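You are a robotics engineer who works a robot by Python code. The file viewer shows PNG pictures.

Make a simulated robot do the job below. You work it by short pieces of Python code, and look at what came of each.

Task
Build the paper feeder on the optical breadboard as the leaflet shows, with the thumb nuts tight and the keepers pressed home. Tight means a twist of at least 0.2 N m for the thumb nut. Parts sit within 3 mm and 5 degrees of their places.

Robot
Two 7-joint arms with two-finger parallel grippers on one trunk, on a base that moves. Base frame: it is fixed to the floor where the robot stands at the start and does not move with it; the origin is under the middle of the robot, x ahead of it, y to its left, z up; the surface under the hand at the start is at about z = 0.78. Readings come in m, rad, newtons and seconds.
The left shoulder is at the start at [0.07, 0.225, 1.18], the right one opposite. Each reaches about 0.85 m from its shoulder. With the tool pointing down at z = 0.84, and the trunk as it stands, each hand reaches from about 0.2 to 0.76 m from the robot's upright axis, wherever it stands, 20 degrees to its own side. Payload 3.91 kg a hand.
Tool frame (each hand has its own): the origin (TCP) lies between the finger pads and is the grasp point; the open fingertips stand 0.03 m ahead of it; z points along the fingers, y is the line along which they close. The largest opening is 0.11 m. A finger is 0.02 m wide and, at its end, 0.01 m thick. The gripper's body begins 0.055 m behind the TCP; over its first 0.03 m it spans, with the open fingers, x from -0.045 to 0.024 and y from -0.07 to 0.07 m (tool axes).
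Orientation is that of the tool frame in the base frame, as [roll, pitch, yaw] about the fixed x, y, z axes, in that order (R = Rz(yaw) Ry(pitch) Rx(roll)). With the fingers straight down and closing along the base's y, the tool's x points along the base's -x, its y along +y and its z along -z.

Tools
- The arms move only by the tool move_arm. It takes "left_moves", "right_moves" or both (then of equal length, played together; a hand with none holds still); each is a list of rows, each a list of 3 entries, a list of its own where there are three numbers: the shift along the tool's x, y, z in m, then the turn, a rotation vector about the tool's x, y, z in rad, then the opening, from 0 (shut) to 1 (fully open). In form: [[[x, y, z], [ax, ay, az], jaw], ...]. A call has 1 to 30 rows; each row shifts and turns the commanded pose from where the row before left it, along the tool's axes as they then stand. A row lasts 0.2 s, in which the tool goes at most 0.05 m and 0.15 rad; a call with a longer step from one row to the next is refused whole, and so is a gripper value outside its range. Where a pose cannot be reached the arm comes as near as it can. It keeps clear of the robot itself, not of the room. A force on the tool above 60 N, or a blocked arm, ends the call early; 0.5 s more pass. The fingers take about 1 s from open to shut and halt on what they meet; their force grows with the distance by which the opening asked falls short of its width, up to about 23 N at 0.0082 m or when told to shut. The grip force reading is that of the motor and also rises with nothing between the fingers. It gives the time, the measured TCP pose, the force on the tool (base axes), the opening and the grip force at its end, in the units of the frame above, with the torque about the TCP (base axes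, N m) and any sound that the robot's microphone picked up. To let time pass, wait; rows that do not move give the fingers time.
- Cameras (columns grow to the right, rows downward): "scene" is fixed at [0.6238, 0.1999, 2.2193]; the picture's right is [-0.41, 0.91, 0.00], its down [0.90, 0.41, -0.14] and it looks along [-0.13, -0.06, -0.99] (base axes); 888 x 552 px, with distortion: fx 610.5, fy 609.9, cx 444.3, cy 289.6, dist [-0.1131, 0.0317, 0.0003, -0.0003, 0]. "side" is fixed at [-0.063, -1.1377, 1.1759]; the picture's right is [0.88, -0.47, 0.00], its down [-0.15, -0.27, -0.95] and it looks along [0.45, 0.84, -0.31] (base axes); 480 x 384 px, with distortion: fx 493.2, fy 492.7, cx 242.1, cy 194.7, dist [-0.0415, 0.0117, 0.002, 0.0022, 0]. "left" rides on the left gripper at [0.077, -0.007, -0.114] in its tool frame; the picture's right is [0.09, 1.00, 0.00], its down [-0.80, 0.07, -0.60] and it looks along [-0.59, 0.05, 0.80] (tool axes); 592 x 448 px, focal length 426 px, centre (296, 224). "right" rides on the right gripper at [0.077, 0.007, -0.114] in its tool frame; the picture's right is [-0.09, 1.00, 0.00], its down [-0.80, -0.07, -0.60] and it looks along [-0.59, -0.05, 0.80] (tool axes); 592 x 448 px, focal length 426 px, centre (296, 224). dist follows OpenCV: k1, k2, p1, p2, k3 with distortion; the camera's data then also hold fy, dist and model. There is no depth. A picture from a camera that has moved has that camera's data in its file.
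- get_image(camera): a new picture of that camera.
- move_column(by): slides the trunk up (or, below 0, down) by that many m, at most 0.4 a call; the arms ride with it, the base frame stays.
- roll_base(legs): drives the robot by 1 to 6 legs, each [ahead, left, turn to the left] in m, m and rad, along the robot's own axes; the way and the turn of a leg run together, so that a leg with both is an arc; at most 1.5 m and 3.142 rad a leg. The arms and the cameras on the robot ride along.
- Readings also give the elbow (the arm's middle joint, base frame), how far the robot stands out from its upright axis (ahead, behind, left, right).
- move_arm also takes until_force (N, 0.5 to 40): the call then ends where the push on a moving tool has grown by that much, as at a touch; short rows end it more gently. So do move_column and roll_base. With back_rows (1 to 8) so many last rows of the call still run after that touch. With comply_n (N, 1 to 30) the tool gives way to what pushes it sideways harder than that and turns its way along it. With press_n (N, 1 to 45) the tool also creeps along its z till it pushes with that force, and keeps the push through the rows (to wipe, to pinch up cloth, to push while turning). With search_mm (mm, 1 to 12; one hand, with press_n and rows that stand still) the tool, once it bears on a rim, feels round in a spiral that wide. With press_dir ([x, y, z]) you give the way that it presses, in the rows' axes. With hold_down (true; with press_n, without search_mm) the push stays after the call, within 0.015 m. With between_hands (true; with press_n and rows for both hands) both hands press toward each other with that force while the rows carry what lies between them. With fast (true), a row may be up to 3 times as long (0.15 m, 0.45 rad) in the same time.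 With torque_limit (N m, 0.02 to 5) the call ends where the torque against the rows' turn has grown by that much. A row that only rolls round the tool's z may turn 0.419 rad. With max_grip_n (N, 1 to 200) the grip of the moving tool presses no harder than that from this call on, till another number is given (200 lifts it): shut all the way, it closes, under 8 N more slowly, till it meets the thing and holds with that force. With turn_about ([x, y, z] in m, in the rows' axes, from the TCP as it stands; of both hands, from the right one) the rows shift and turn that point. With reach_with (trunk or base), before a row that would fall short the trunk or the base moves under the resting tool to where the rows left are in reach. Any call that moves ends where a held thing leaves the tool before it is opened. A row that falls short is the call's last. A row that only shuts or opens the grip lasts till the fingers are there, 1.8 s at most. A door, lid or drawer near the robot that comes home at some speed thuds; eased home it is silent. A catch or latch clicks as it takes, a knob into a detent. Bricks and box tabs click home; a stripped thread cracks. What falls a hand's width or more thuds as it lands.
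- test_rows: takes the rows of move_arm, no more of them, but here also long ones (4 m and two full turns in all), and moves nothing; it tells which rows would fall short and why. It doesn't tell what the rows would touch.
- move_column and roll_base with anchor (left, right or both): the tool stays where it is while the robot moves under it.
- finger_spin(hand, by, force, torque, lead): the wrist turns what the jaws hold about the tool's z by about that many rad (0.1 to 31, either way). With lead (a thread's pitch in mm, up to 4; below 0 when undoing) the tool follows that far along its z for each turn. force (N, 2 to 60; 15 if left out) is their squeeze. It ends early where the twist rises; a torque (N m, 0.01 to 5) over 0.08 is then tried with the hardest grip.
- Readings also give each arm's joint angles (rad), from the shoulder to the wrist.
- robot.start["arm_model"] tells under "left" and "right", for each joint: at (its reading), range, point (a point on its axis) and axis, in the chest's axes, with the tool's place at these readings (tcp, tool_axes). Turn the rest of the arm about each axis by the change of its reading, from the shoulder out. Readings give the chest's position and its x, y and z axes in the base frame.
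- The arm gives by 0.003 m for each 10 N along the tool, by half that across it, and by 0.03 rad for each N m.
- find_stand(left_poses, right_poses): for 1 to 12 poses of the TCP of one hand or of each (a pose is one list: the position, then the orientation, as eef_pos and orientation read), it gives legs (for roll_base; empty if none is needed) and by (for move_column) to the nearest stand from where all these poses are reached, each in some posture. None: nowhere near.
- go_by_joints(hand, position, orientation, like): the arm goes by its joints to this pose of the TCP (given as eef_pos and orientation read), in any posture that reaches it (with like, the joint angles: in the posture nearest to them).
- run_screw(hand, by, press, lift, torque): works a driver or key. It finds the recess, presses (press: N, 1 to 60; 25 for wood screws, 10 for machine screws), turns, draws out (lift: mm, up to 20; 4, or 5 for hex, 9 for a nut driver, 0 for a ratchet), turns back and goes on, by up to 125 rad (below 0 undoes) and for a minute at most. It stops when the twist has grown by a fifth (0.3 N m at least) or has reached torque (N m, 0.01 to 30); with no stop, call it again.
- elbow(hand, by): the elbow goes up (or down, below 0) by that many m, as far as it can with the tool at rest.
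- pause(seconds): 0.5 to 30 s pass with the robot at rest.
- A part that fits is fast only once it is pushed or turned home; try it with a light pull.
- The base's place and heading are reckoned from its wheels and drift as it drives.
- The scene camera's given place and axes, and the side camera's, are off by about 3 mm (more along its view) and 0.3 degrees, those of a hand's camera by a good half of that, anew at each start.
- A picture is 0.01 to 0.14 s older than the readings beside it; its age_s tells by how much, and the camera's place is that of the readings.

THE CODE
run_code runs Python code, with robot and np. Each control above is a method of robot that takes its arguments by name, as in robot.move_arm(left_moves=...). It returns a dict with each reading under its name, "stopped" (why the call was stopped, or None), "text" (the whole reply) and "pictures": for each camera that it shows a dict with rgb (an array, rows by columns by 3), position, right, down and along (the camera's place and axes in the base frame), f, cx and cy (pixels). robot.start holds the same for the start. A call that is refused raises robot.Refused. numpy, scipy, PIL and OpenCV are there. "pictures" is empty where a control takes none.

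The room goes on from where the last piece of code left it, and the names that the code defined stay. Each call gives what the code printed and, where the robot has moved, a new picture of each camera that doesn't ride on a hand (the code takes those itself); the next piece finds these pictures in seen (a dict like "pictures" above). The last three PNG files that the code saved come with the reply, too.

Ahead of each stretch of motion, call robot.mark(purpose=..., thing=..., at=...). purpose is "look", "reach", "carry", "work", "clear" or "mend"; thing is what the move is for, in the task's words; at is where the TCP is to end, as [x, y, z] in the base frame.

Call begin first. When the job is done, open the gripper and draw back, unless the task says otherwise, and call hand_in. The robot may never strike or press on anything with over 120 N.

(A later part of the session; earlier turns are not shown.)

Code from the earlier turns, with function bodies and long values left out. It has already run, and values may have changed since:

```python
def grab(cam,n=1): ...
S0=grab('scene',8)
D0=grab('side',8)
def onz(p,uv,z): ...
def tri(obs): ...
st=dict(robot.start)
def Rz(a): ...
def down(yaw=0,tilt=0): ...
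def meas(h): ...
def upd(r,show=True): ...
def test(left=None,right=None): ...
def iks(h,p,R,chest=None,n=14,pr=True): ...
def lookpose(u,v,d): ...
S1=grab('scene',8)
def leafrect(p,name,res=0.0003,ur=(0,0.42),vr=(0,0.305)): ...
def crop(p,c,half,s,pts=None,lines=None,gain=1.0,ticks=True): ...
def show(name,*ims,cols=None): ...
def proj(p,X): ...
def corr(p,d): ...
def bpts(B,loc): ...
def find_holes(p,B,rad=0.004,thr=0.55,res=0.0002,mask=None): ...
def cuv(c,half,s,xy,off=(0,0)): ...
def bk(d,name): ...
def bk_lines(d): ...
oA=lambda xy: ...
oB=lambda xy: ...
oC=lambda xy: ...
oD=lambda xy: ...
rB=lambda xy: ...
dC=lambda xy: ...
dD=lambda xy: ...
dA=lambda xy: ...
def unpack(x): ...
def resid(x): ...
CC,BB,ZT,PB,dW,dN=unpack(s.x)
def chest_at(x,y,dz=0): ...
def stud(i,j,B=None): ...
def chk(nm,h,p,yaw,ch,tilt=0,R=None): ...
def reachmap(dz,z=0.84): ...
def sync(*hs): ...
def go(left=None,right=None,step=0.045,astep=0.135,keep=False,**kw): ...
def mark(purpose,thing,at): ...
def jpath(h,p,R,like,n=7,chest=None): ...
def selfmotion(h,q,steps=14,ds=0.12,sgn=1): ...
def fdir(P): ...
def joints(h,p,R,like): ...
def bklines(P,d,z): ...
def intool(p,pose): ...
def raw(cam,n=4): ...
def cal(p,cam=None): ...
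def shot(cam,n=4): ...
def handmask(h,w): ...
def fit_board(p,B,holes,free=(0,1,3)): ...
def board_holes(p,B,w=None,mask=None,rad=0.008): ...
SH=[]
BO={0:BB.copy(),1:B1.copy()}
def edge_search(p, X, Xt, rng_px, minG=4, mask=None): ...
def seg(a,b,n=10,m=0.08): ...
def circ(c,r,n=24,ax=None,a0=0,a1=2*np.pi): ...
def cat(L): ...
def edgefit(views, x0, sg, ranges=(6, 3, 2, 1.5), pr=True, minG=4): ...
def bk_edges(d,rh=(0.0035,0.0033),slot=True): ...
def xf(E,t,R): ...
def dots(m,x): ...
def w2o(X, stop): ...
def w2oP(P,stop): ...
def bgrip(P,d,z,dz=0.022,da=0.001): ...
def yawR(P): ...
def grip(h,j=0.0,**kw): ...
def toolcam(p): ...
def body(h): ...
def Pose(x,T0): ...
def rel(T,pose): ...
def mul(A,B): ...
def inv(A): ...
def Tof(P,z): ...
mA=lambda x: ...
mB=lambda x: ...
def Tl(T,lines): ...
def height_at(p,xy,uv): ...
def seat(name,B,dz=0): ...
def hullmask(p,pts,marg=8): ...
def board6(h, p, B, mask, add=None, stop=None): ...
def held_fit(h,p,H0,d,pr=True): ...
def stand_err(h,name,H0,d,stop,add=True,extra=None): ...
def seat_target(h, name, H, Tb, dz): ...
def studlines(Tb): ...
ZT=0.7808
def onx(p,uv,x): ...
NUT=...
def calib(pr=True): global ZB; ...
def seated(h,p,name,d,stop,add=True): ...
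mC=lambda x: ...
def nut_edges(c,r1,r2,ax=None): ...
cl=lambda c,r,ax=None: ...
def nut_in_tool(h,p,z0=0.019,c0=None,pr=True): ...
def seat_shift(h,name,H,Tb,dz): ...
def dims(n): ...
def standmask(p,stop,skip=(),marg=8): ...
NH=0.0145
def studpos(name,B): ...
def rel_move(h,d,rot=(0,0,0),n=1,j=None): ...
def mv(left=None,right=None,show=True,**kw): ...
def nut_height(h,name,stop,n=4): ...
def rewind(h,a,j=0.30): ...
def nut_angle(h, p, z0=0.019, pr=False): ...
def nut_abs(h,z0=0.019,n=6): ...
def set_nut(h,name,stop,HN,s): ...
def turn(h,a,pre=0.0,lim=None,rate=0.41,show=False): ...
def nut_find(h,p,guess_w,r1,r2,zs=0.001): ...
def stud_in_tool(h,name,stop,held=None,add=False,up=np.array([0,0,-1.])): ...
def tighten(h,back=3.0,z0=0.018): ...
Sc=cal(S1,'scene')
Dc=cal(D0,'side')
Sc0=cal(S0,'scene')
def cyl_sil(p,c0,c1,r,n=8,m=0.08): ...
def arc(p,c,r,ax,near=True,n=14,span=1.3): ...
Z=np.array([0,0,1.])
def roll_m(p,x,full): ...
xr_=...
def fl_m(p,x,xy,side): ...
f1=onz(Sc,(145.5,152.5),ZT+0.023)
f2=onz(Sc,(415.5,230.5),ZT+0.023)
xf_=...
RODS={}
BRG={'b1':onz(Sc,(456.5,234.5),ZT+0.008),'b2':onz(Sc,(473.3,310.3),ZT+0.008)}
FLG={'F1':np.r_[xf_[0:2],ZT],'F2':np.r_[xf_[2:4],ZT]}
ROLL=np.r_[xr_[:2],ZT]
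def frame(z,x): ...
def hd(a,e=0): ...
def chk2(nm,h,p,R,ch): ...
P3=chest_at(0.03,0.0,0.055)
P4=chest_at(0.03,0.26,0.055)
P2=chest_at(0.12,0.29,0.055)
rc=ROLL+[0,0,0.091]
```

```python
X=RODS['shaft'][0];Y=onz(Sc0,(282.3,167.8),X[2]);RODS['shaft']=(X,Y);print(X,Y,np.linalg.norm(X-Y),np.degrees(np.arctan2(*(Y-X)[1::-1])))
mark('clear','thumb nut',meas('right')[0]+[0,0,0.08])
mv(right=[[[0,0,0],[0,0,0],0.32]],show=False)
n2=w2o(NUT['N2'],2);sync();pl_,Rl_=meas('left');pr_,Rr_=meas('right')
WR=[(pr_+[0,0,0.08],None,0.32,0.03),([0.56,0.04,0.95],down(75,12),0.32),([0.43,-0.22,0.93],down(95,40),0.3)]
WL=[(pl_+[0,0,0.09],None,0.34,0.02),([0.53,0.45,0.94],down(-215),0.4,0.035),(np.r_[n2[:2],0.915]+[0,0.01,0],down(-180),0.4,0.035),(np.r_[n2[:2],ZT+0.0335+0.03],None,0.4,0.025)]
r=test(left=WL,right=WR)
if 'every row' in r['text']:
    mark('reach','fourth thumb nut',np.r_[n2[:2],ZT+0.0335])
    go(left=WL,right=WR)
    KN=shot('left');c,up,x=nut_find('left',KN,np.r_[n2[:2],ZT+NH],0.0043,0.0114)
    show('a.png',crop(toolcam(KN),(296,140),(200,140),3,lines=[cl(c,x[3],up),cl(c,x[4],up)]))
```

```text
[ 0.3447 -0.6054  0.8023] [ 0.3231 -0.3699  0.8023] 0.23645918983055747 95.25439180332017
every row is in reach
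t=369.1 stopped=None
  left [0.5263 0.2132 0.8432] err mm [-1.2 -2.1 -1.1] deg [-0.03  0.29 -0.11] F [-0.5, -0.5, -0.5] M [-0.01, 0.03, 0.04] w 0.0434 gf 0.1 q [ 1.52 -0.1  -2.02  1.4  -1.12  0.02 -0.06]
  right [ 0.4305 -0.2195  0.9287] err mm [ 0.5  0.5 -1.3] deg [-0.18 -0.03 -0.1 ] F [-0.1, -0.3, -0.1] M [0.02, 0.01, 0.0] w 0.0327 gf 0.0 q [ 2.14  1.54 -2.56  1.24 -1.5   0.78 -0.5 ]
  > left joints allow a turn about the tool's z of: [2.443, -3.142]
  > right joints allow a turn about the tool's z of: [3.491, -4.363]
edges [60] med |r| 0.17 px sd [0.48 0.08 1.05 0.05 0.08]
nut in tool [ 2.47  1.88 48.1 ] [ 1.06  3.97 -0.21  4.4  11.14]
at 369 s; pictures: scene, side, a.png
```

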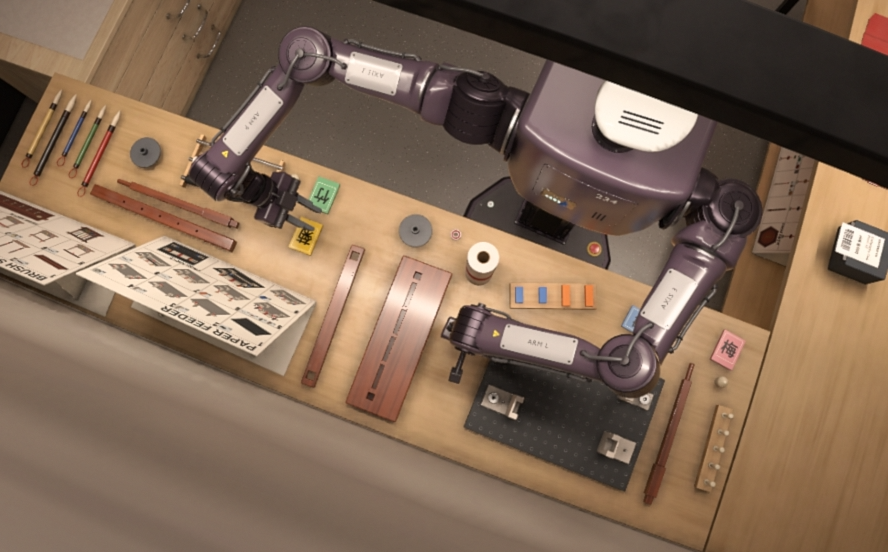

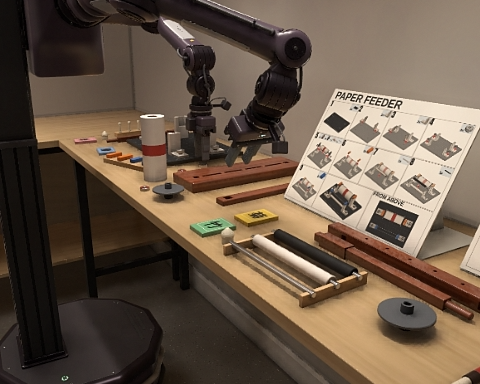

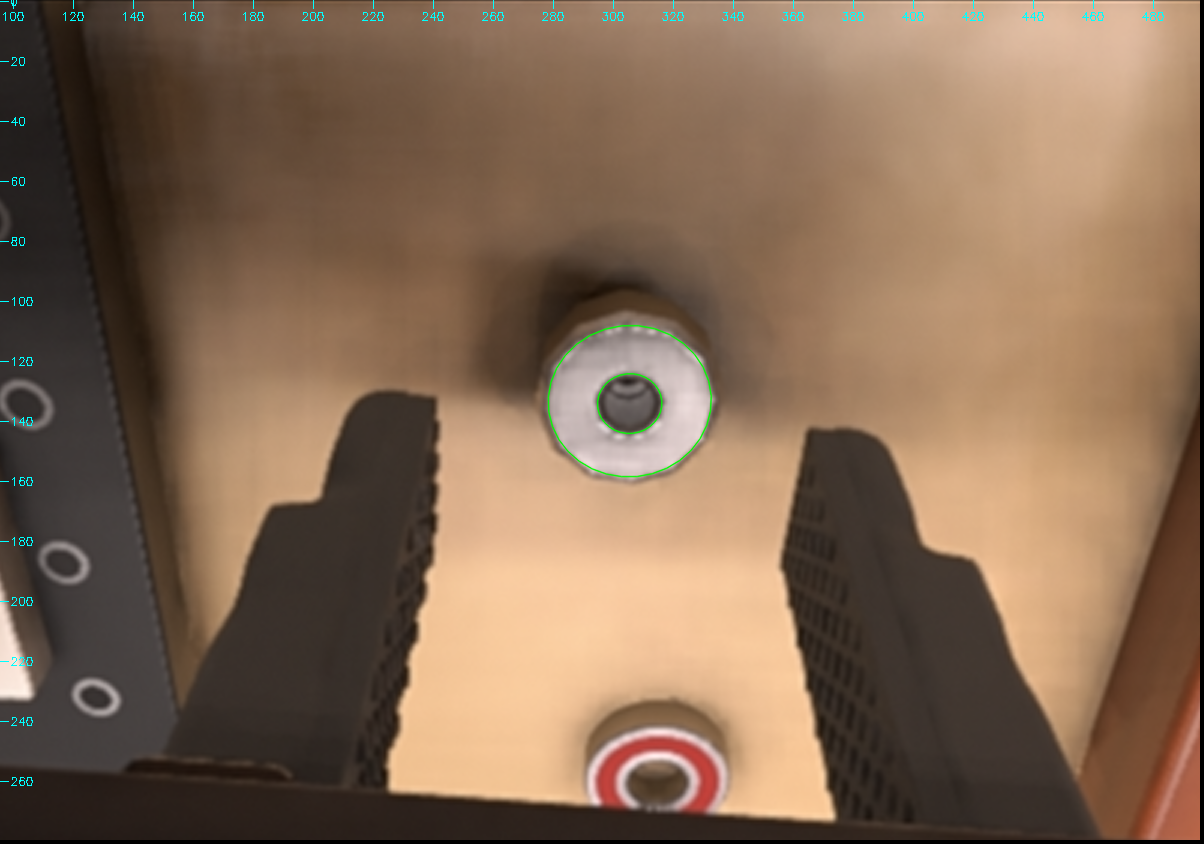

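```python
d=c-[0,0,0.019]
mv(left=rel_move('left',[d[0],d[1],0.010],j=0.38)+rel_move('left',[0,0,d[2]-0.010],n=2,j=0.34),show=False)
grip('left')
KN=shot('left');xn=nut_in_tool('left',KN);HN=xn[:3].copy()
Rl=down(2);tl=studpos('FL',BO[2])+[0,0,0.022+0.006+NH]-Rl@HN
sync();pl_,Rl_=meas('left')
WL=[(pl_+[0,0,0.03],None,0,0.02),(pl_+[0.005,0.03,0.105],down(-165),0),([0.555,0.48,0.935],down(-80),0),(tl+[0,0,0.07],Rl,0),(tl,None,0,0.018)]
r=test(left=WL)
if 'every row' in r['text']:
    mark('carry','thumb nut onto the far left stud',tl)
    go(left=WL)
    pL,TbL,sL=stud_in_tool('left','FL',2,HN,True)
    pL,TbL,sL=set_nut('left','FL',2,HN,sL)
    show('a.png',crop(toolcam(pL),(296,140),(296,140),2,lines=studlines(TbL),gain=1.3))
```

```text
t=371.2 stopped=None
  left [0.53   0.2121 0.8128] err mm [ 1.4  0.8 -1.3] deg [ 0.35 -0.34 -0.  ] F [0.3, -1.1, 0.7] M [0.02, -0.02, 0.0] w 0.0247 gf 23.0 q [ 1.46 -0.13 -2.06  1.31 -1.08  0.01 -0.1 ]
  right [ 0.4305 -0.22    0.9288] err mm [ 0.  -0.5  0.1] deg [-0.06  0.04  0.04] F [-0.5, 0.3, 0.1] M [0.01, 0.01, 0.01] w 0.0327 gf 0.1 q [ 2.16  1.54 -2.57  1.24 -1.5   0.78 -0.51]
  > left joints allow a turn about the tool's z of: [2.094, -3.316]
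edges [60] med |r| 0.30 px sd [0.59 0.07 1.   0.06 0.08]
nut in tool [-2.22 -0.09 18.62  4.49 11.34]
every row is in reach
t=377.9 stopped=None
  left [0.6026 0.6501 0.8593] err mm [-2.5  0.9 -0.2] deg [-0.1   0.11 -0.08] F [0.2, -0.3, -0.3] M [0.0, 0.01, -0.01] w 0.0247 gf 23.0 q [ 1.45  1.   -1.87  1.49 -1.16 -0.03  2.09]
  right [ 0.4301 -0.2195  0.9292] err mm [-0.4  0.5  0.4] deg [ 0.06 -0.05 -0.16] F [0.4, -0.3, -0.9] M [0.0, -0.01, 0.0] w 0.0327 gf 0.1 q [ 2.1   1.52 -2.58  1.23 -1.44  0.82 -0.49]
  > left joints allow a turn about the tool's z of: [5.236, -0.873]
holes 8 free z [0.5614 0.4847 0.799  0.0388] rms 0.05 | fixed z [0.5617 0.4845 0.7984 0.0391] rms 0.53
stud tip in tool [-4.47 -1.88 39.23] tilt deg [-0.03  0.05]
holes 7 free z [0.5633 0.4854 0.7984 0.0415] rms 0.07 | fixed z [0.5632 0.4855 0.7984 0.0414] rms 0.09
stud tip in tool [-2.24 -0.86 34.95] tilt deg [-0.06  0.08]
t=380.6 stopped=stopped in row 6 (left hand): the force on the tool changed by as much as was asked; the commanded pose now lies on the row's line, as far along as the tool got
  left [0.604  0.6473 0.845 ] err mm [-1.4 -0.5  2.6] deg [0. 0. 0.] F [0.4, -0.1, -1.7] M [0.04, -0.02, -0.04] w 0.0247 gf 22.9 q [ 1.42  0.97 -1.87  1.46 -1.13 -0.04  2.09]
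  right [ 0.4303 -0.2193  0.9292] err mm [0.2 0.1 0. ] deg [0. 0. 0.] F [-0.9, -0.3, 0.1] M [0.02, 0.01, 0.0] w 0.0327 gf 0.0 q [ 2.1   1.52 -2.58  1.23 -1.44  0.82 -0.5 ]
  > left joints allow a turn about the tool's z of: [5.236, -1.047]
  > stopped in row 6 (left hand): the force on the tool changed by as much as was asked; the commanded pose now lies on the row's line, as far along as the tool got
holes 8 free z [0.562  0.4834 0.7982 0.0408] rms 0.10 | fixed z [0.5619 0.4835 0.7984 0.0408] rms 0.24
stud tip in tool [-2.55  0.04 25.64] tilt deg [-0.    0.03]
at 381 s; pictures: scene, side, a.png
```

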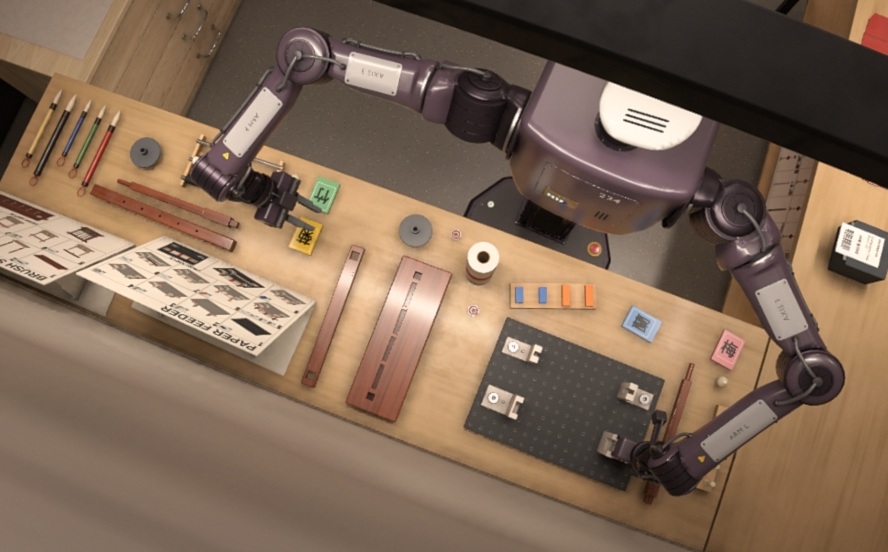

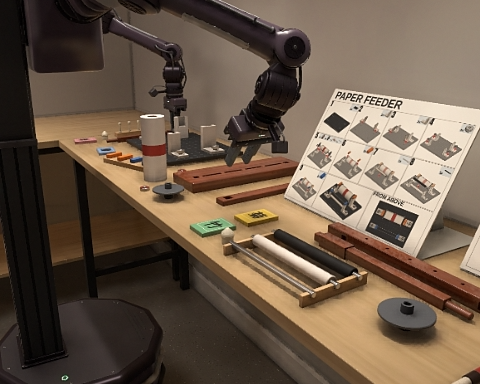

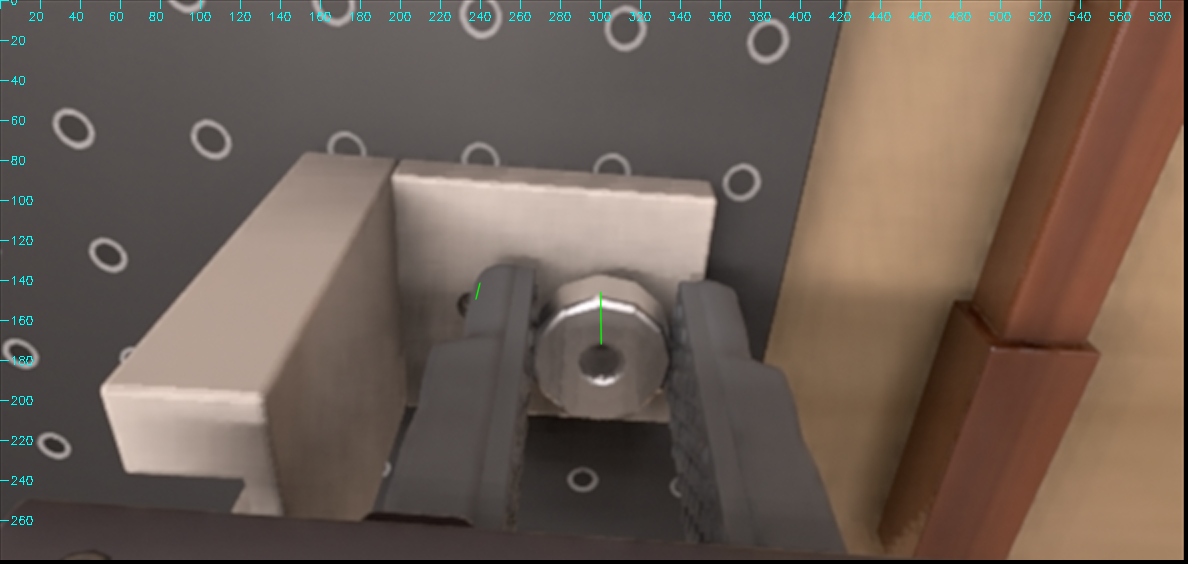

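```python
mark('work','thumb nut on the far left stud',meas('left')[0]-[0,0,0.004])
mv(left=[[[0,0,0],[0,0,0],0.29],[[-0.0025,0,-0.0005],[0,0,0],0.29],[[0,0,0],[0,0,0],0.0]],show=False)
pL,TbL,sL,x=nut_height('left','FL',2)
r=turn('left',4.7,0.0012,0.1);pL,TbL,sL,x=nut_height('left','FL',2)
for i in range(5):
    if r['stopped']:break
    rewind('left',5.2)
    r=turn('left',5.2,0.0007,0.1)
    pL,TbL,sL,x=nut_height('left','FL',2)
    if i==0 and x[0]>0.0064: print('not going down');break
```

```text
holes 8 free z [0.5641 0.4848 0.7984 0.0408] rms 0.16 | fixed z [0.5641 0.4848 0.7984 0.0408] rms 0.16
stud tip in tool [-1.34  0.03 25.48] tilt deg [-0.3  -0.12]
nut top over board 28.6 mm [ 0.   -0.21  3.71 12.19]
  turn left t=385.0 q7 2.08 -> -2.51 Mz 0.01 F [-5.3, -0.4, 0.2] w 0.0247 z 0.8444 
holes 13 free z [0.5645 0.4831 0.7986 0.0396] rms 0.15 | fixed z [0.5644 0.4831 0.7984 0.0396] rms 0.27
stud tip in tool [-1.15  0.15 25.16] tilt deg [ 0.01 -0.59]
nut top over board 28.2 mm [-0.   -0.32  3.84 12.15]
  turn left t=393.0 q7 2.47 -> -2.53 Mz 0.01 F [-4.3, 0.8, 1.4] w 0.0247 z 0.8436 
holes 13 free z [0.5639 0.4844 0.7979 0.0379] rms 0.18 | fixed z [0.564  0.4843 0.7984 0.0379] rms 0.58
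stud tip in tool [ 0.34  0.16 23.78] tilt deg [ 0.08 -0.39]
nut top over board 27.4 mm [-0.   -0.21  3.75 12.2 ]
  turn left t=401.2 q7 2.46 -> -2.55 Mz 0.01 F [-3.1, 1.1, -0.8] w 0.0247 z 0.8424 
holes 12 free z [0.5634 0.4834 0.7986 0.0395] rms 0.17 | fixed z [0.5633 0.4834 0.7984 0.0395] rms 0.27
stud tip in tool [ 0.83  0.15 22.94] tilt deg [ 0.06 -0.48]
nut top over board 26.6 mm [-0.   -0.32  3.75 12.16]
  turn left t=408.7 q7 2.47 -> -2.54 Mz 0.05 F [-3.3, -0.9, 1.9] w 0.0249 z 0.8421 
holes 13 free z [0.5634 0.4841 0.798  0.0344] rms 0.13 | fixed z [0.5636 0.484  0.7984 0.0344] rms 0.52
stud tip in tool [ 0.18  0.16 22.75] tilt deg [-0.06 -0.44]
nut top over board 25.5 mm [ 0.   -0.37  3.79 12.31]
  turn left t=416.7 q7 2.46 -> -2.51 Mz -0.09 F [0.3, 1.7, 1.3] w 0.0247 z 0.8407 stopped in row 14 (left hand): the torque grew by the amount asked; th
holes 13 free z [0.5639 0.4839 0.7969 0.0403] rms 0.16 | fixed z [0.5642 0.4835 0.7984 0.0398] rms 1.89
stud tip in tool [ 0.07  0.15 22.07] tilt deg [ 0.06 -0.47]
nut top over board 24.9 mm [-0.   -0.32  3.87 12.12]
at 417 s; pictures: scene, side
```

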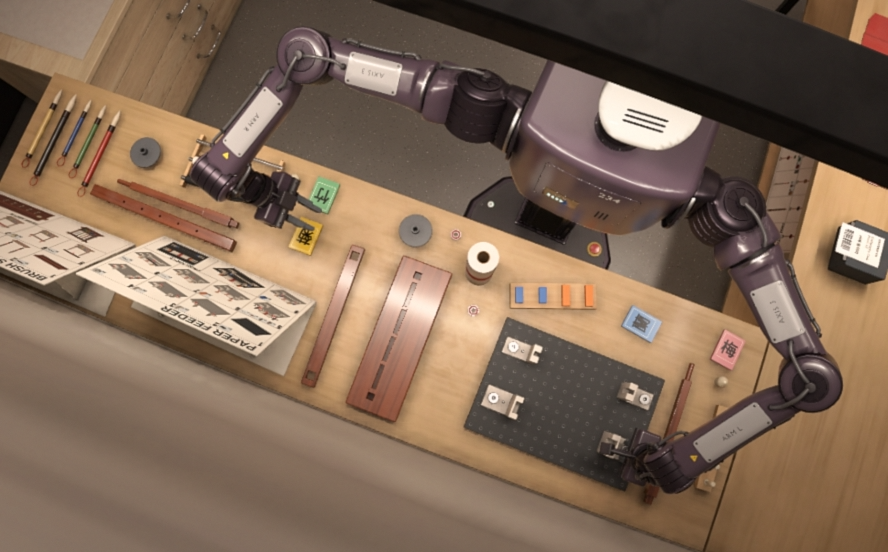

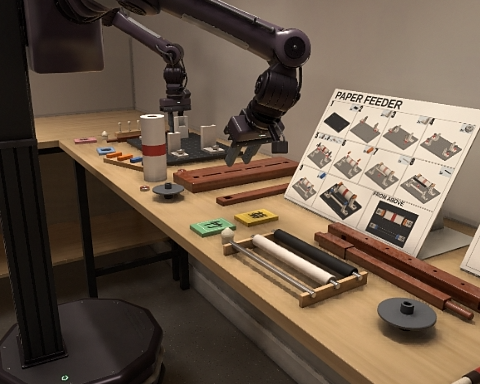

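```python
rewind('left',4.2);p=nut_abs('left',0.019)
for i in range(3):
    r=turn('left',0.42,0,None,rate=0.105);p=nut_abs('left',0.019)
for i in range(2):
    mv(left=[[[0,0,0],[0,0,0],0.28],[[0,0,0],[0,0,0],0.0]],show=False)
    r=turn('left',1.25,0,None,rate=0.418);p=nut_abs('left',0.019)
pL,TbL,sL,x=nut_height('left','FL',2)
```

```text
nut rel [14.73  0.14 10.16  0.13] abs (cw +, mod 30): 10.3 5.7 Mz 0.04 w 0.0247 z 0.8405
  turn left t=422.2 q7 1.51 -> 1.10 Mz 0.13 F [-2.3, -0.7, 0.7] w 0.0247 z 0.8405 
   nut rel [12.94  0.15 12.69  0.26] abs (cw +, mod 30): 2.4 2.2 Mz 0.13 w 0.0247 z 0.8405
  turn left t=423.4 q7 1.10 -> 0.69 Mz 0.16 F [-1.8, -1.5, 0.6] w 0.0248 z 0.841 
   nut rel [-3.7   0.17  1.96  0.04] abs (cw +, mod 30): 10.1 -14.3 Mz 0.16 w 0.0248 z 0.841
  turn left t=424.6 q7 0.69 -> 0.29 Mz 0.19 F [-3.0, -0.5, 1.8] w 0.0247 z 0.8408 
   nut rel [-9.03  0.15 -8.49  0.13] abs (cw +, mod 30): -1.1 -0.5 Mz 0.19 w 0.0247 z 0.8408
  turn left t=426.7 q7 0.28 -> -0.91 Mz 0.08 F [-0.3, -1.3, -0.1] w 0.0249 z 0.8411 
   nut rel [-7.23  0.16 -6.09  0.17] abs (cw +, mod 30): 12.2 13.4 Mz 0.08 w 0.0249 z 0.8411
  turn left t=428.9 q7 -0.92 -> -2.09 Mz 0.09 F [1.5, 0.2, 2.5] w 0.0248 z 0.8421 
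   nut rel [ 14.06   0.15 -14.37   0.14] abs (cw +, mod 30): -14.9 -13.3 Mz 0.09 w 0.0248 z 0.8421
holes 9 free z [0.5648 0.4833 0.797  0.039 ] rms 0.17 | fixed z [0.5647 0.4829 0.7984 0.0383] rms 1.80
stud tip in tool [ 0.5   0.14 21.92] tilt deg [ 0.2 -0.4]
nut top over board 24.0 mm [ 0.    0.24  4.47 11.63]
at 429 s; pictures: scene, side
```

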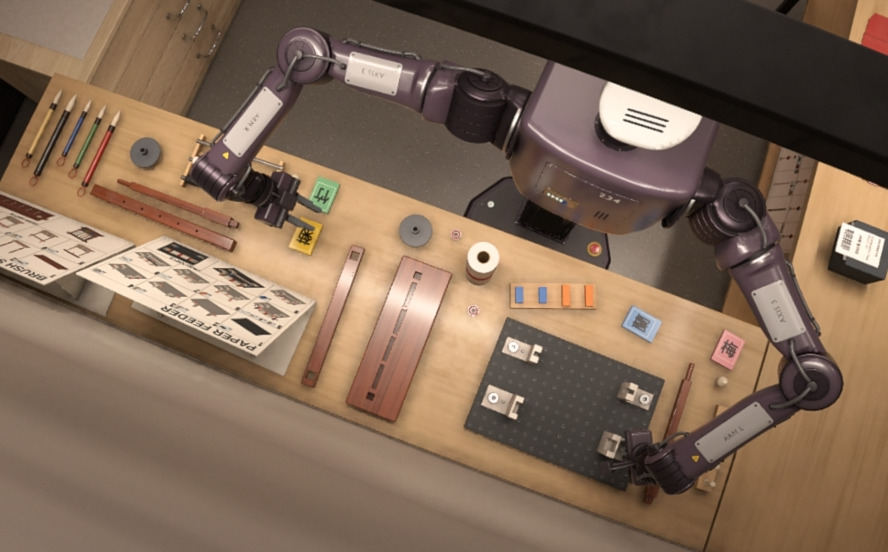

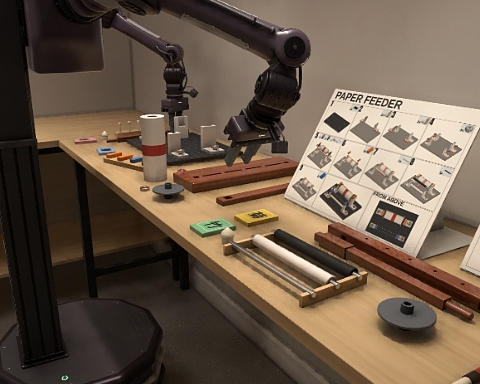

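```python
pl_,Rl_=meas('left')
mark('clear','thumb nut',pl_+[0,0,0.11])
mv(left=[[[0,0,0],[0,0,0],0.32]],show=False)
go(left=[(pl_+[0,0,0.075],None,0.32,0.03),(pl_+[-0.03,0.01,0.115],down(-255,10),0.6)],show=False)
pL=shot('left')
mark('reach','paper roll and shaft',ROLL+[0,0,0.09])
x_,y_,h_=st['robot x, y, heading']
upd(robot.roll_base(legs=[[0.03-x_,0.0-y_,0.0]]));print(st['robot x, y, heading'],st['chest position'])
pL2=shot('left');pR2=shot('right')
show('a.png',crop(pL2,(296,140),(296,140),1.6),crop(pR2,(296,140),(296,140),1.6),crop(pL,(296,140),(296,140),1.6),cols=2)
```

```text
t=434.1 stopped=None
  left [0.4863 0.3594 0.9588] err mm [ -90.2 -299.5    1.7] deg [-0.08 -0.06  0.28] F [-0.1, -0.8, 0.9] M [-0.01, -0.01, -0.04] w 0.0659 gf 0.1 q [ 1.89  1.   -2.15  1.72 -1.37  0.02 -2.2 ]
  right [ 0.3418 -0.5206  0.929 ] err mm [ -89.6 -300.1    0.2] deg [ 0.06 -0.05  0.13] F [0.0, 1.5, 1.3] M [-0.01, -0.02, 0.01] w 0.0327 gf 0.0 q [ 2.06  1.52 -2.52  1.23 -1.45  0.81 -0.5 ]
[0.0294, -0.0105, 0.009] [0.0313, -0.0092, 1.2637]
at 434 s; pictures: scene, side, a.png
```

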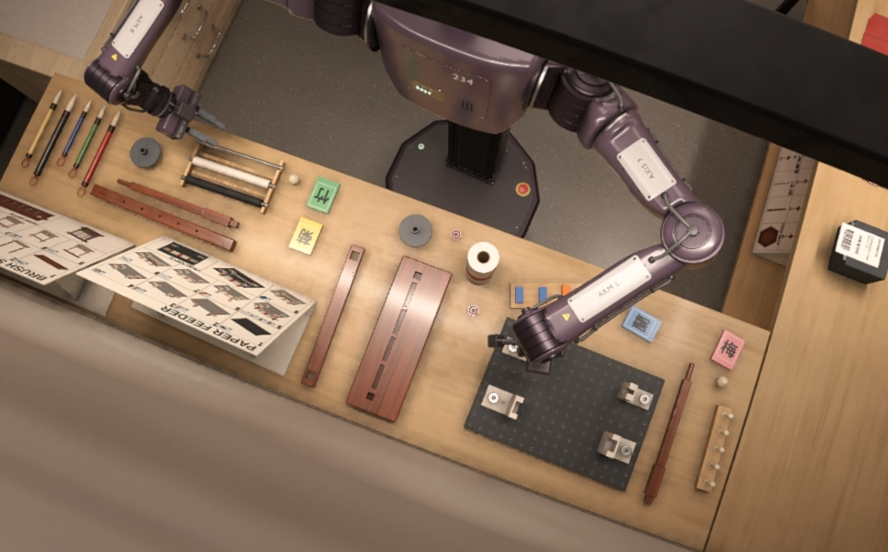

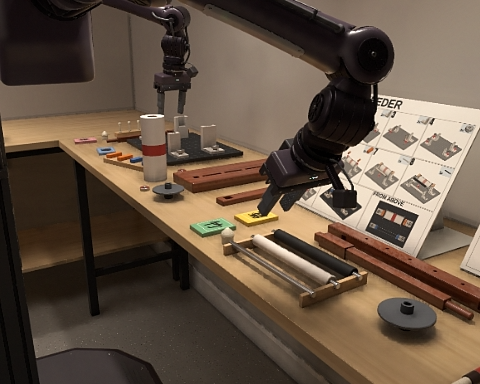

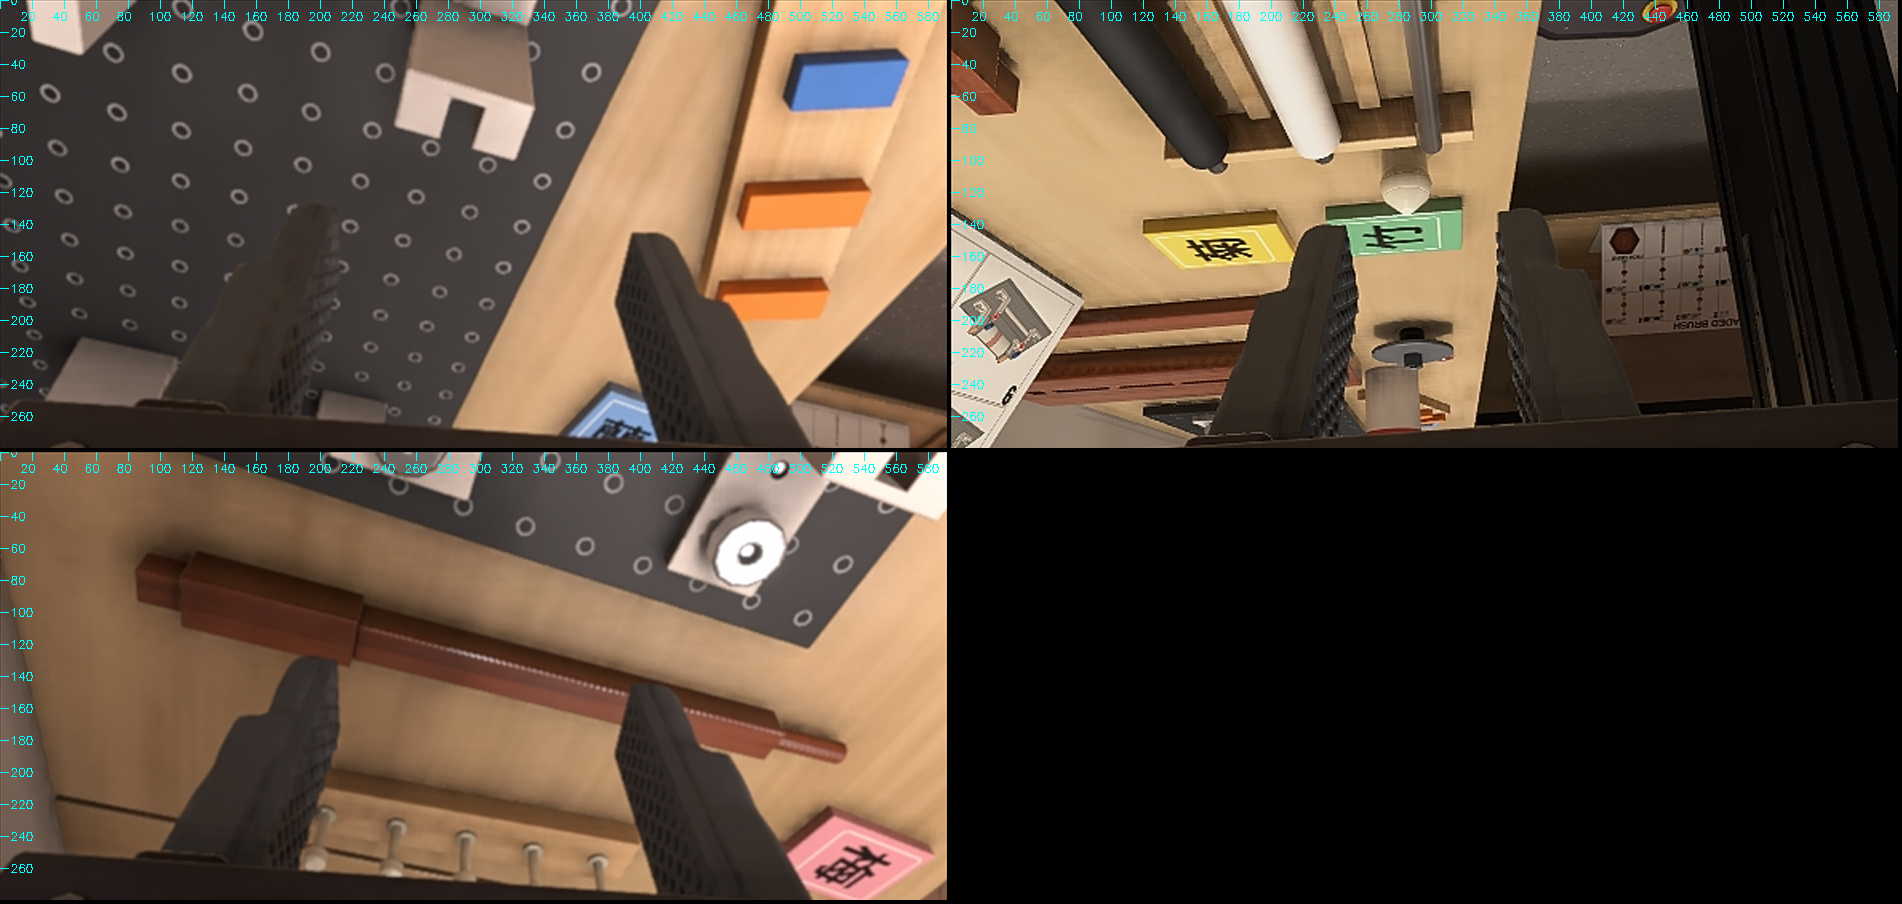

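```python
BO[3]=BO[2].copy()
H,b=board_holes(pL2,BO[3],mask=standmask(pL2,3),rad=0.011);SH.append(('left',pL2['raw'],3,H));BO[3]=np.r_[b[:2],ZB,b[3]]
calib()
D2=cal(grab('side',6),'side');S2=cal(grab('scene',6),'scene')
def o2w(X,stop): return (np.array(X,float)-BO[stop][:3])@Rz(BB[3]-BO[stop][3]).T+BB[:3]
def toolbox(h,stop,box):
    p,R=meas(h);(x0,x1),(y0,y1),(z0,z1)=box
    c=lambda x,y,z:o2w(p+R@[x,y,z],stop)
    return [np.array([c(x0,y0,z),c(x1,y0,z),c(x1,y1,z),c(x0,y1,z),c(x0,y0,z)]) for z in(z0,z1)]+[np.array([c(x,y,z0),c(x,y,z1)]) for x in(x0,x1) for y in(y0,y1)]
ln=toolbox('right',3,((-0.045,0.024),(-0.07,0.07),(-0.085,-0.055)))+[(l,(255,0,0)) for l in toolbox('right',3,((0.065,0.11),(-0.012,0.026),(-0.15,-0.105)))]
show('a.png',crop(D2,(325,160),(70,70),7,lines=ln,gain=1.8),crop(pR2,(240,65),(115,60),4,gain=1.2))
```

```text
holes 53 free z [0.5629 0.4801 0.7976 0.0401] rms 0.12 | fixed z [0.5628 0.4795 0.7984 0.0404] rms 0.38
cams {'left': array([-0.0014,  0.0002,  0.0006, -0.0014,  0.0004, -0.0005]), 'right': array([-0.0006,  0.0019,  0.0024,  0.0002,  0.0013, -0.0031])} tip [0.0096 0.0007 0.0298] rms 0.3132146020948046
boards {0: array([0.5608, 0.4801, 0.7981, 0.0403]), 1: array([0.5656, 0.4865, 0.7981, 0.0412]), 2: array([0.5644, 0.4839, 0.7981, 0.0422]), 3: array([0.5623, 0.4811, 0.7981, 0.0408])}
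shot errs [[ 1.18  0.62  0.72  0.17 -3.46 -1.25]
 [ 0.78  1.12  0.69  1.58 -1.83  1.12]
 [-0.21 -2.31 -1.08 -3.62 -0.57  1.64]
 [ 2.6   0.05 -0.17  0.64 -1.97  1.95]
 [-1.    1.04  1.58  1.48 -0.66  2.45]
 [ 0.    0.49 -0.2   2.14 -0.07 -0.13]]
at 434 s; pictures: a.png
```

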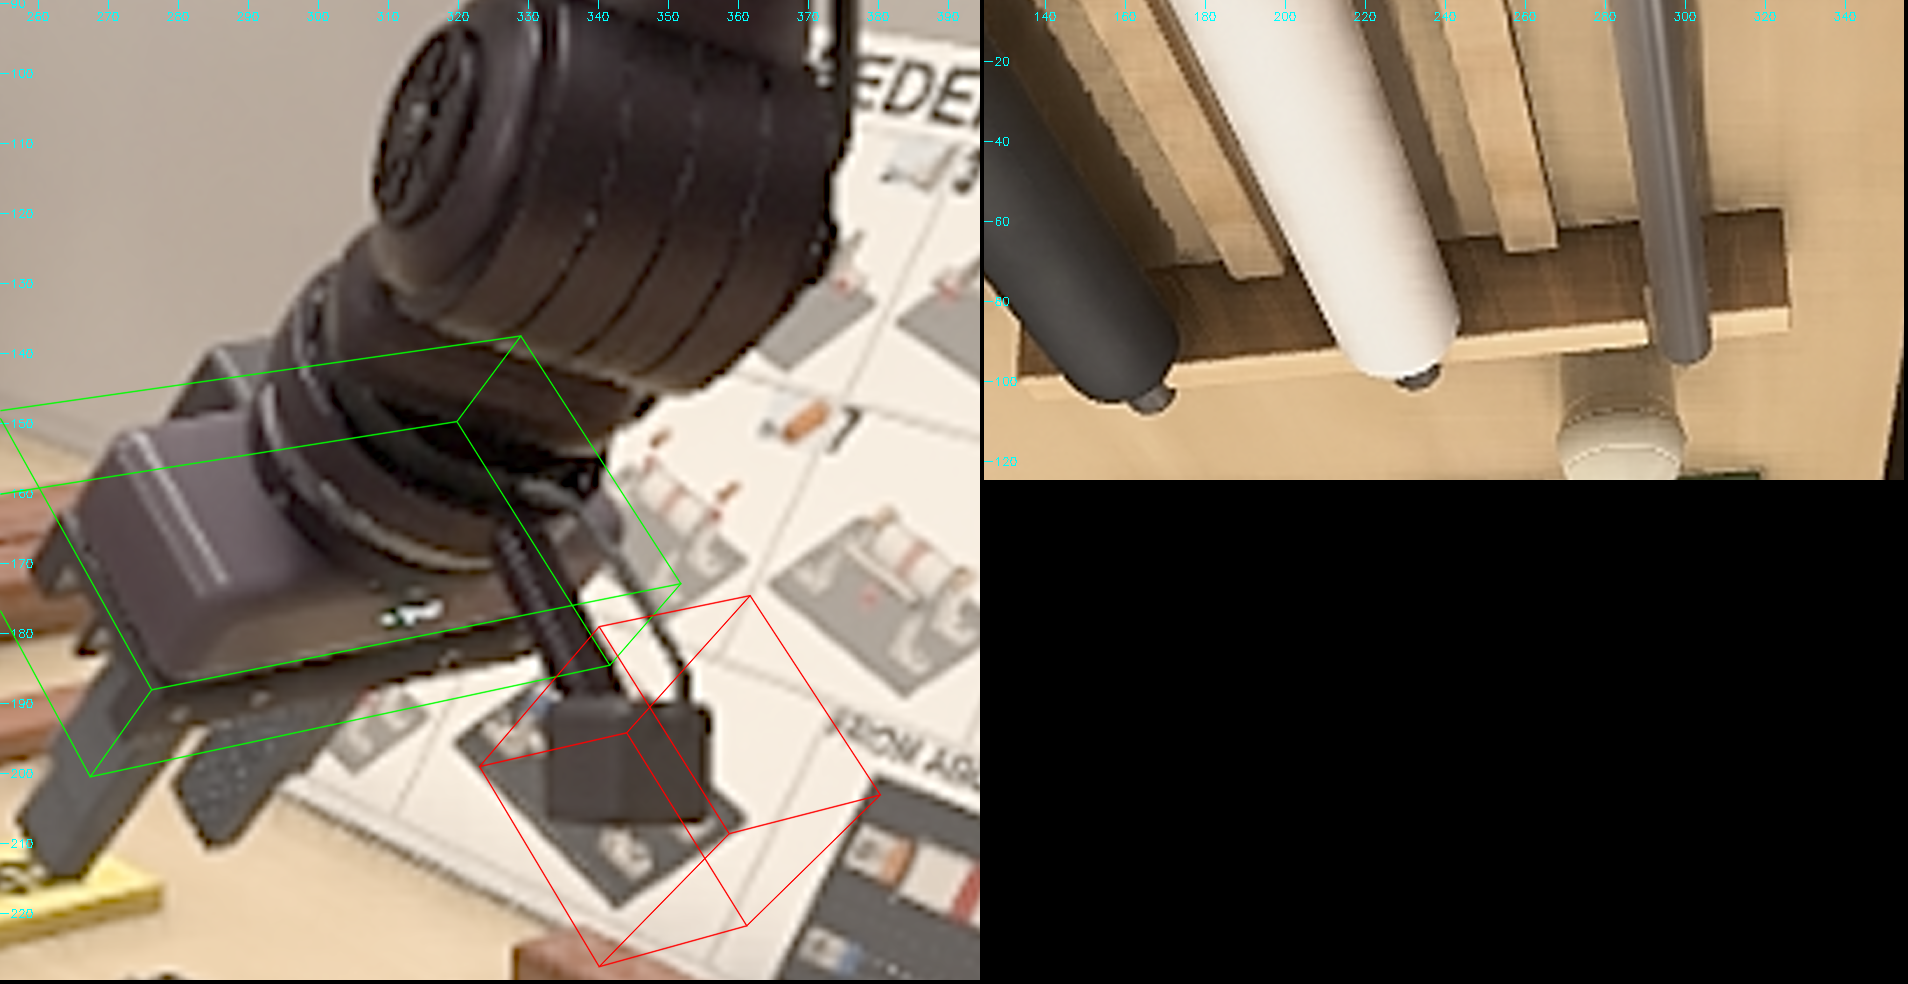

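```python
pS=shot('scene'); pD=shot('side'); pL=shot('left'); pR=shot('right')
from PIL import Image
Image.fromarray(pS['rgb'].astype(np.uint8)).resize((1776,1104),Image.LANCZOS).save('scene.png')
Image.fromarray(pD['rgb'].astype(np.uint8)).resize((1200,960),Image.LANCZOS).save('side.png')
Image.fromarray(np.hstack([pL['rgb'],pR['rgb']]).astype(np.uint8)).resize((1776,672),Image.LANCZOS).save('hands.png')
```

```text
at 434 s; pictures: scene.png, side.png, hands.png
```

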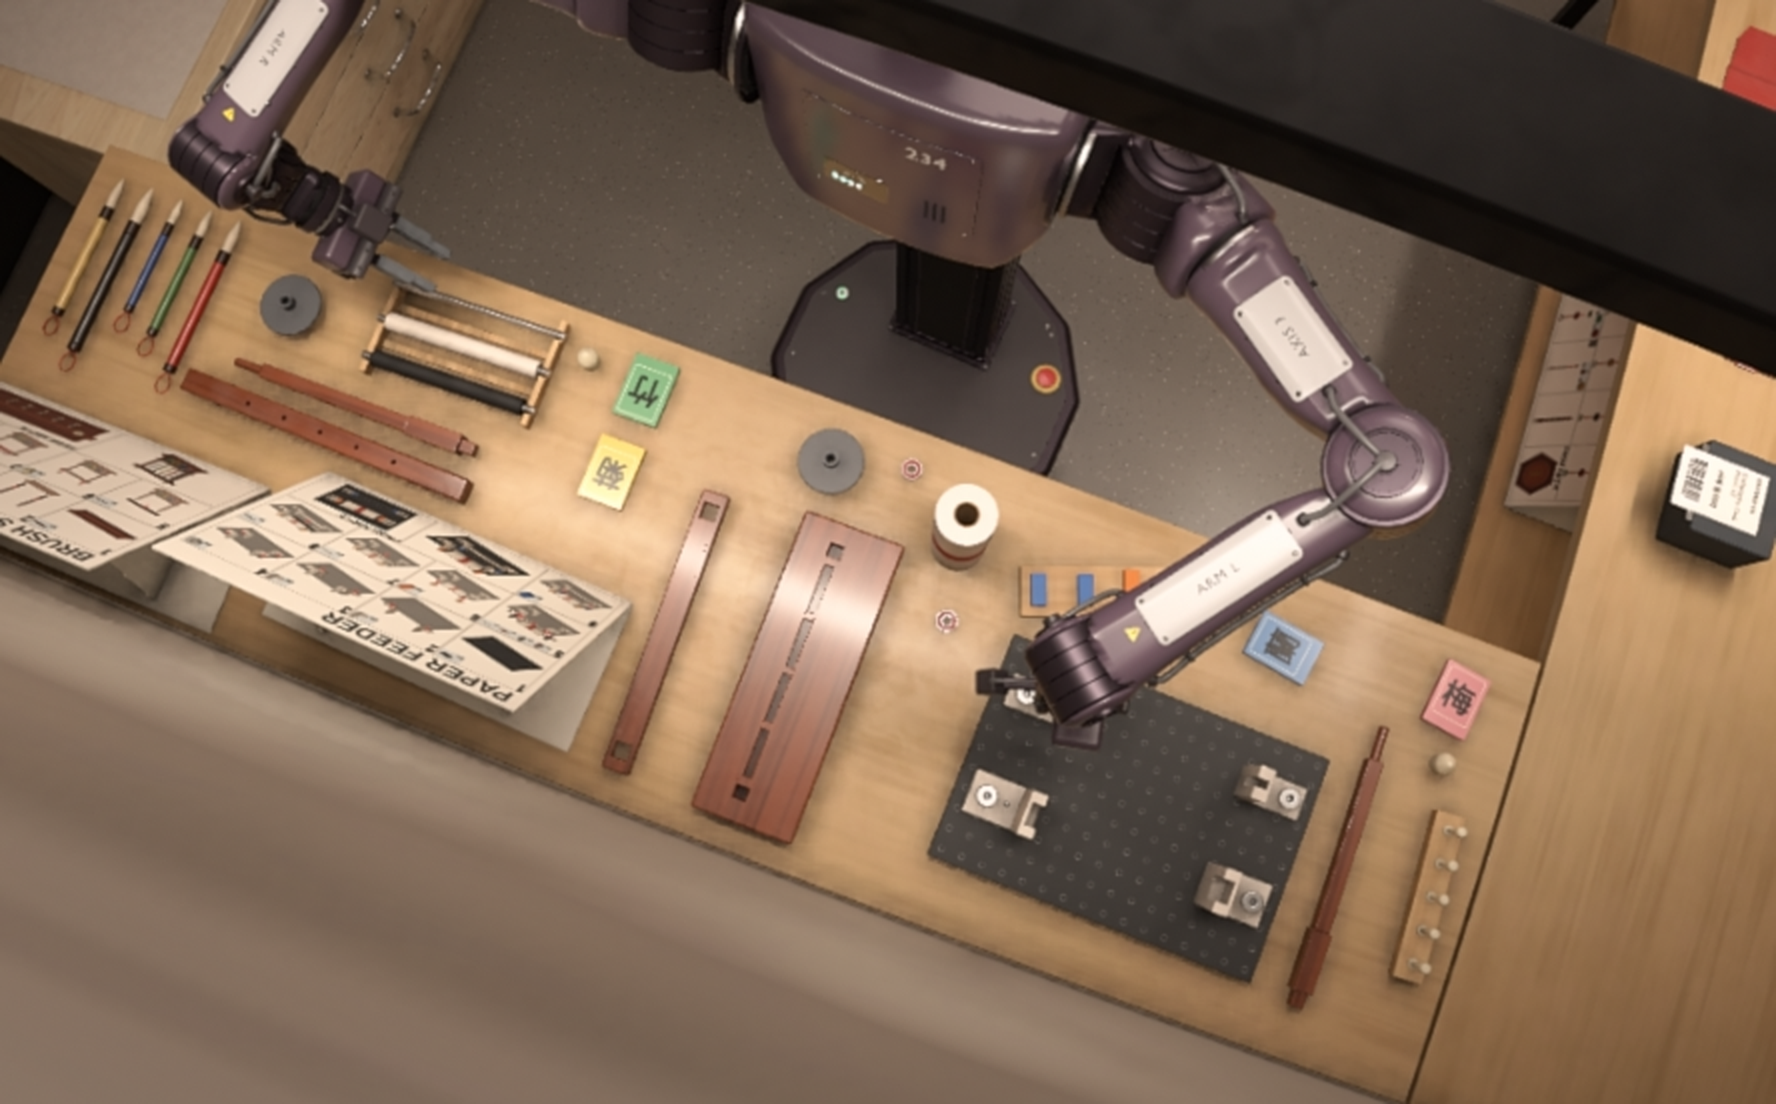

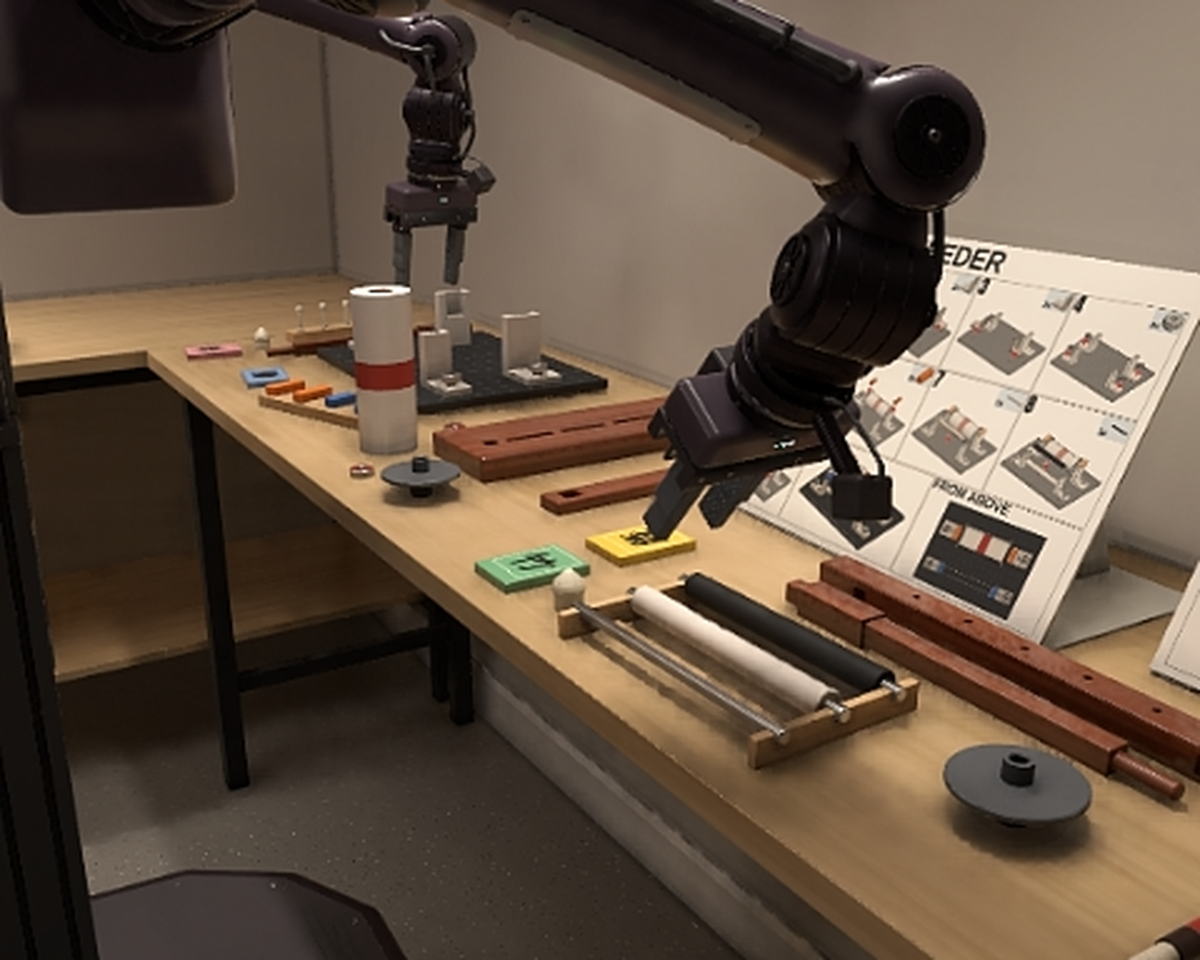

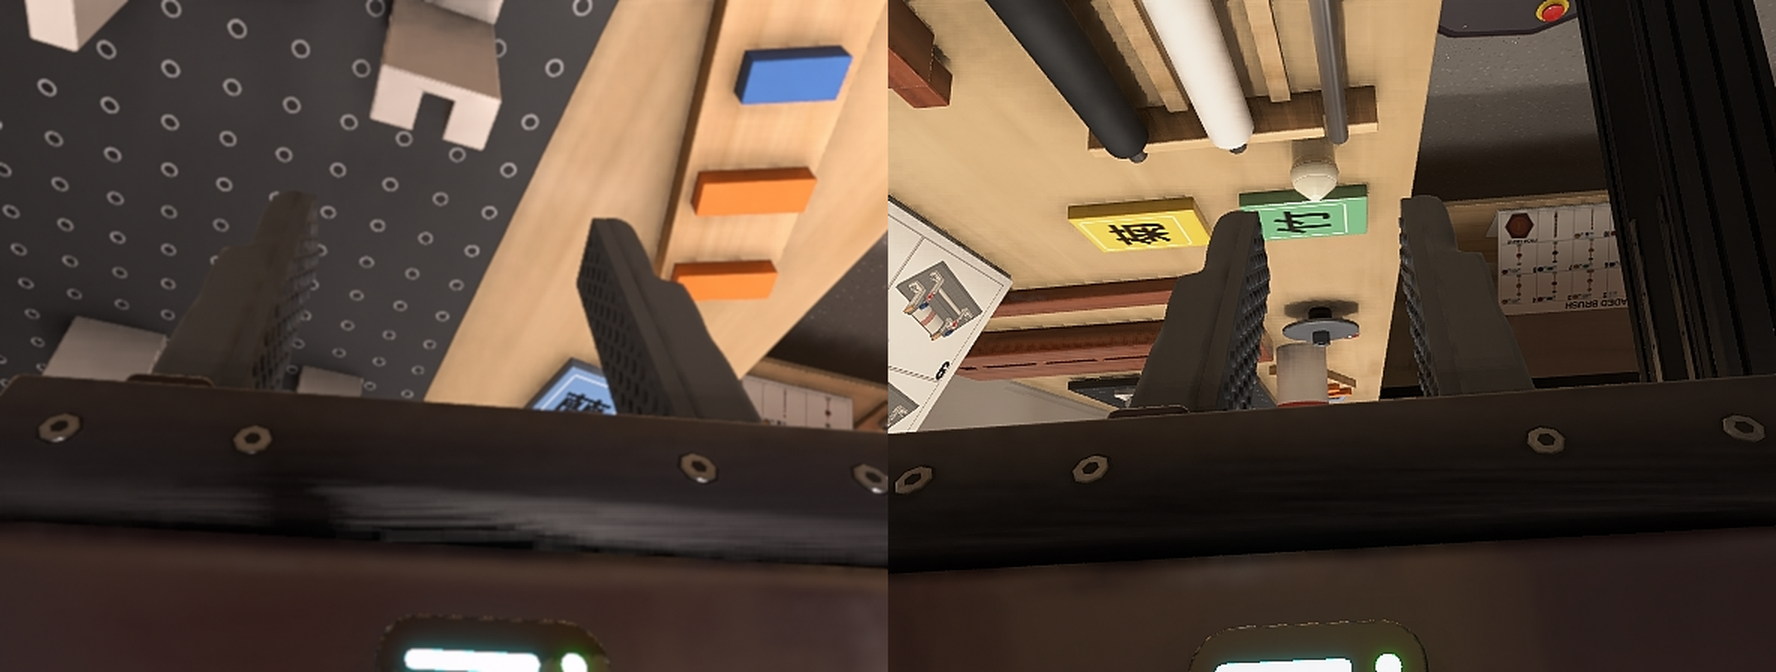

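```python
pR=shot('right',12); pL=shot('left',12)
print(RODS, ROLL, FLG, BRG)
a=w2o(np.array([0.3231,-0.3699,0.802]),3); print(a, proj(pR,a), np.linalg.norm(a-pR['position']))
f2=w2o(np.array([0.333,-0.007,0.806]),3); print(proj(pR,f2))
show('z.png',crop(pR,(270,80),(70,40),10,gain=1.3),crop(pR,proj(pR,f2),(40,30),14,gain=1.5),cols=1)
show('z2.png',crop(pL,(500,115),(90,110),5,gain=1.0),crop(pL,(290,60),(60,55),8,gain=1.0))
```

```text
{'shaft': (array([ 0.3447, -0.6054,  0.8023]), array([ 0.3231, -0.3699,  0.8023])), 'white': (array([ 0.3946, -0.5998,  0.8023]), array([ 0.3731, -0.365 ,  0.8023])), 'black': (array([ 0.4452, -0.5942,  0.8028]), array([ 0.4231, -0.3607,  0.8028]))} [0.3584 0.1704 0.7808] {'F1': array([ 0.4264, -0.7107,  0.7808]), 'F2': array([ 0.3331, -0.0071,  0.7808])} {'b1': array([0.2983, 0.0862, 0.7888]), 'b2': array([0.4491, 0.1975, 0.7888])}
[ 0.3249 -0.3683  0.8019] [306.5395  96.4583] 0.32838154283050563
[291.2085 222.2494]
at 434 s; pictures: z.png, z2.png
```

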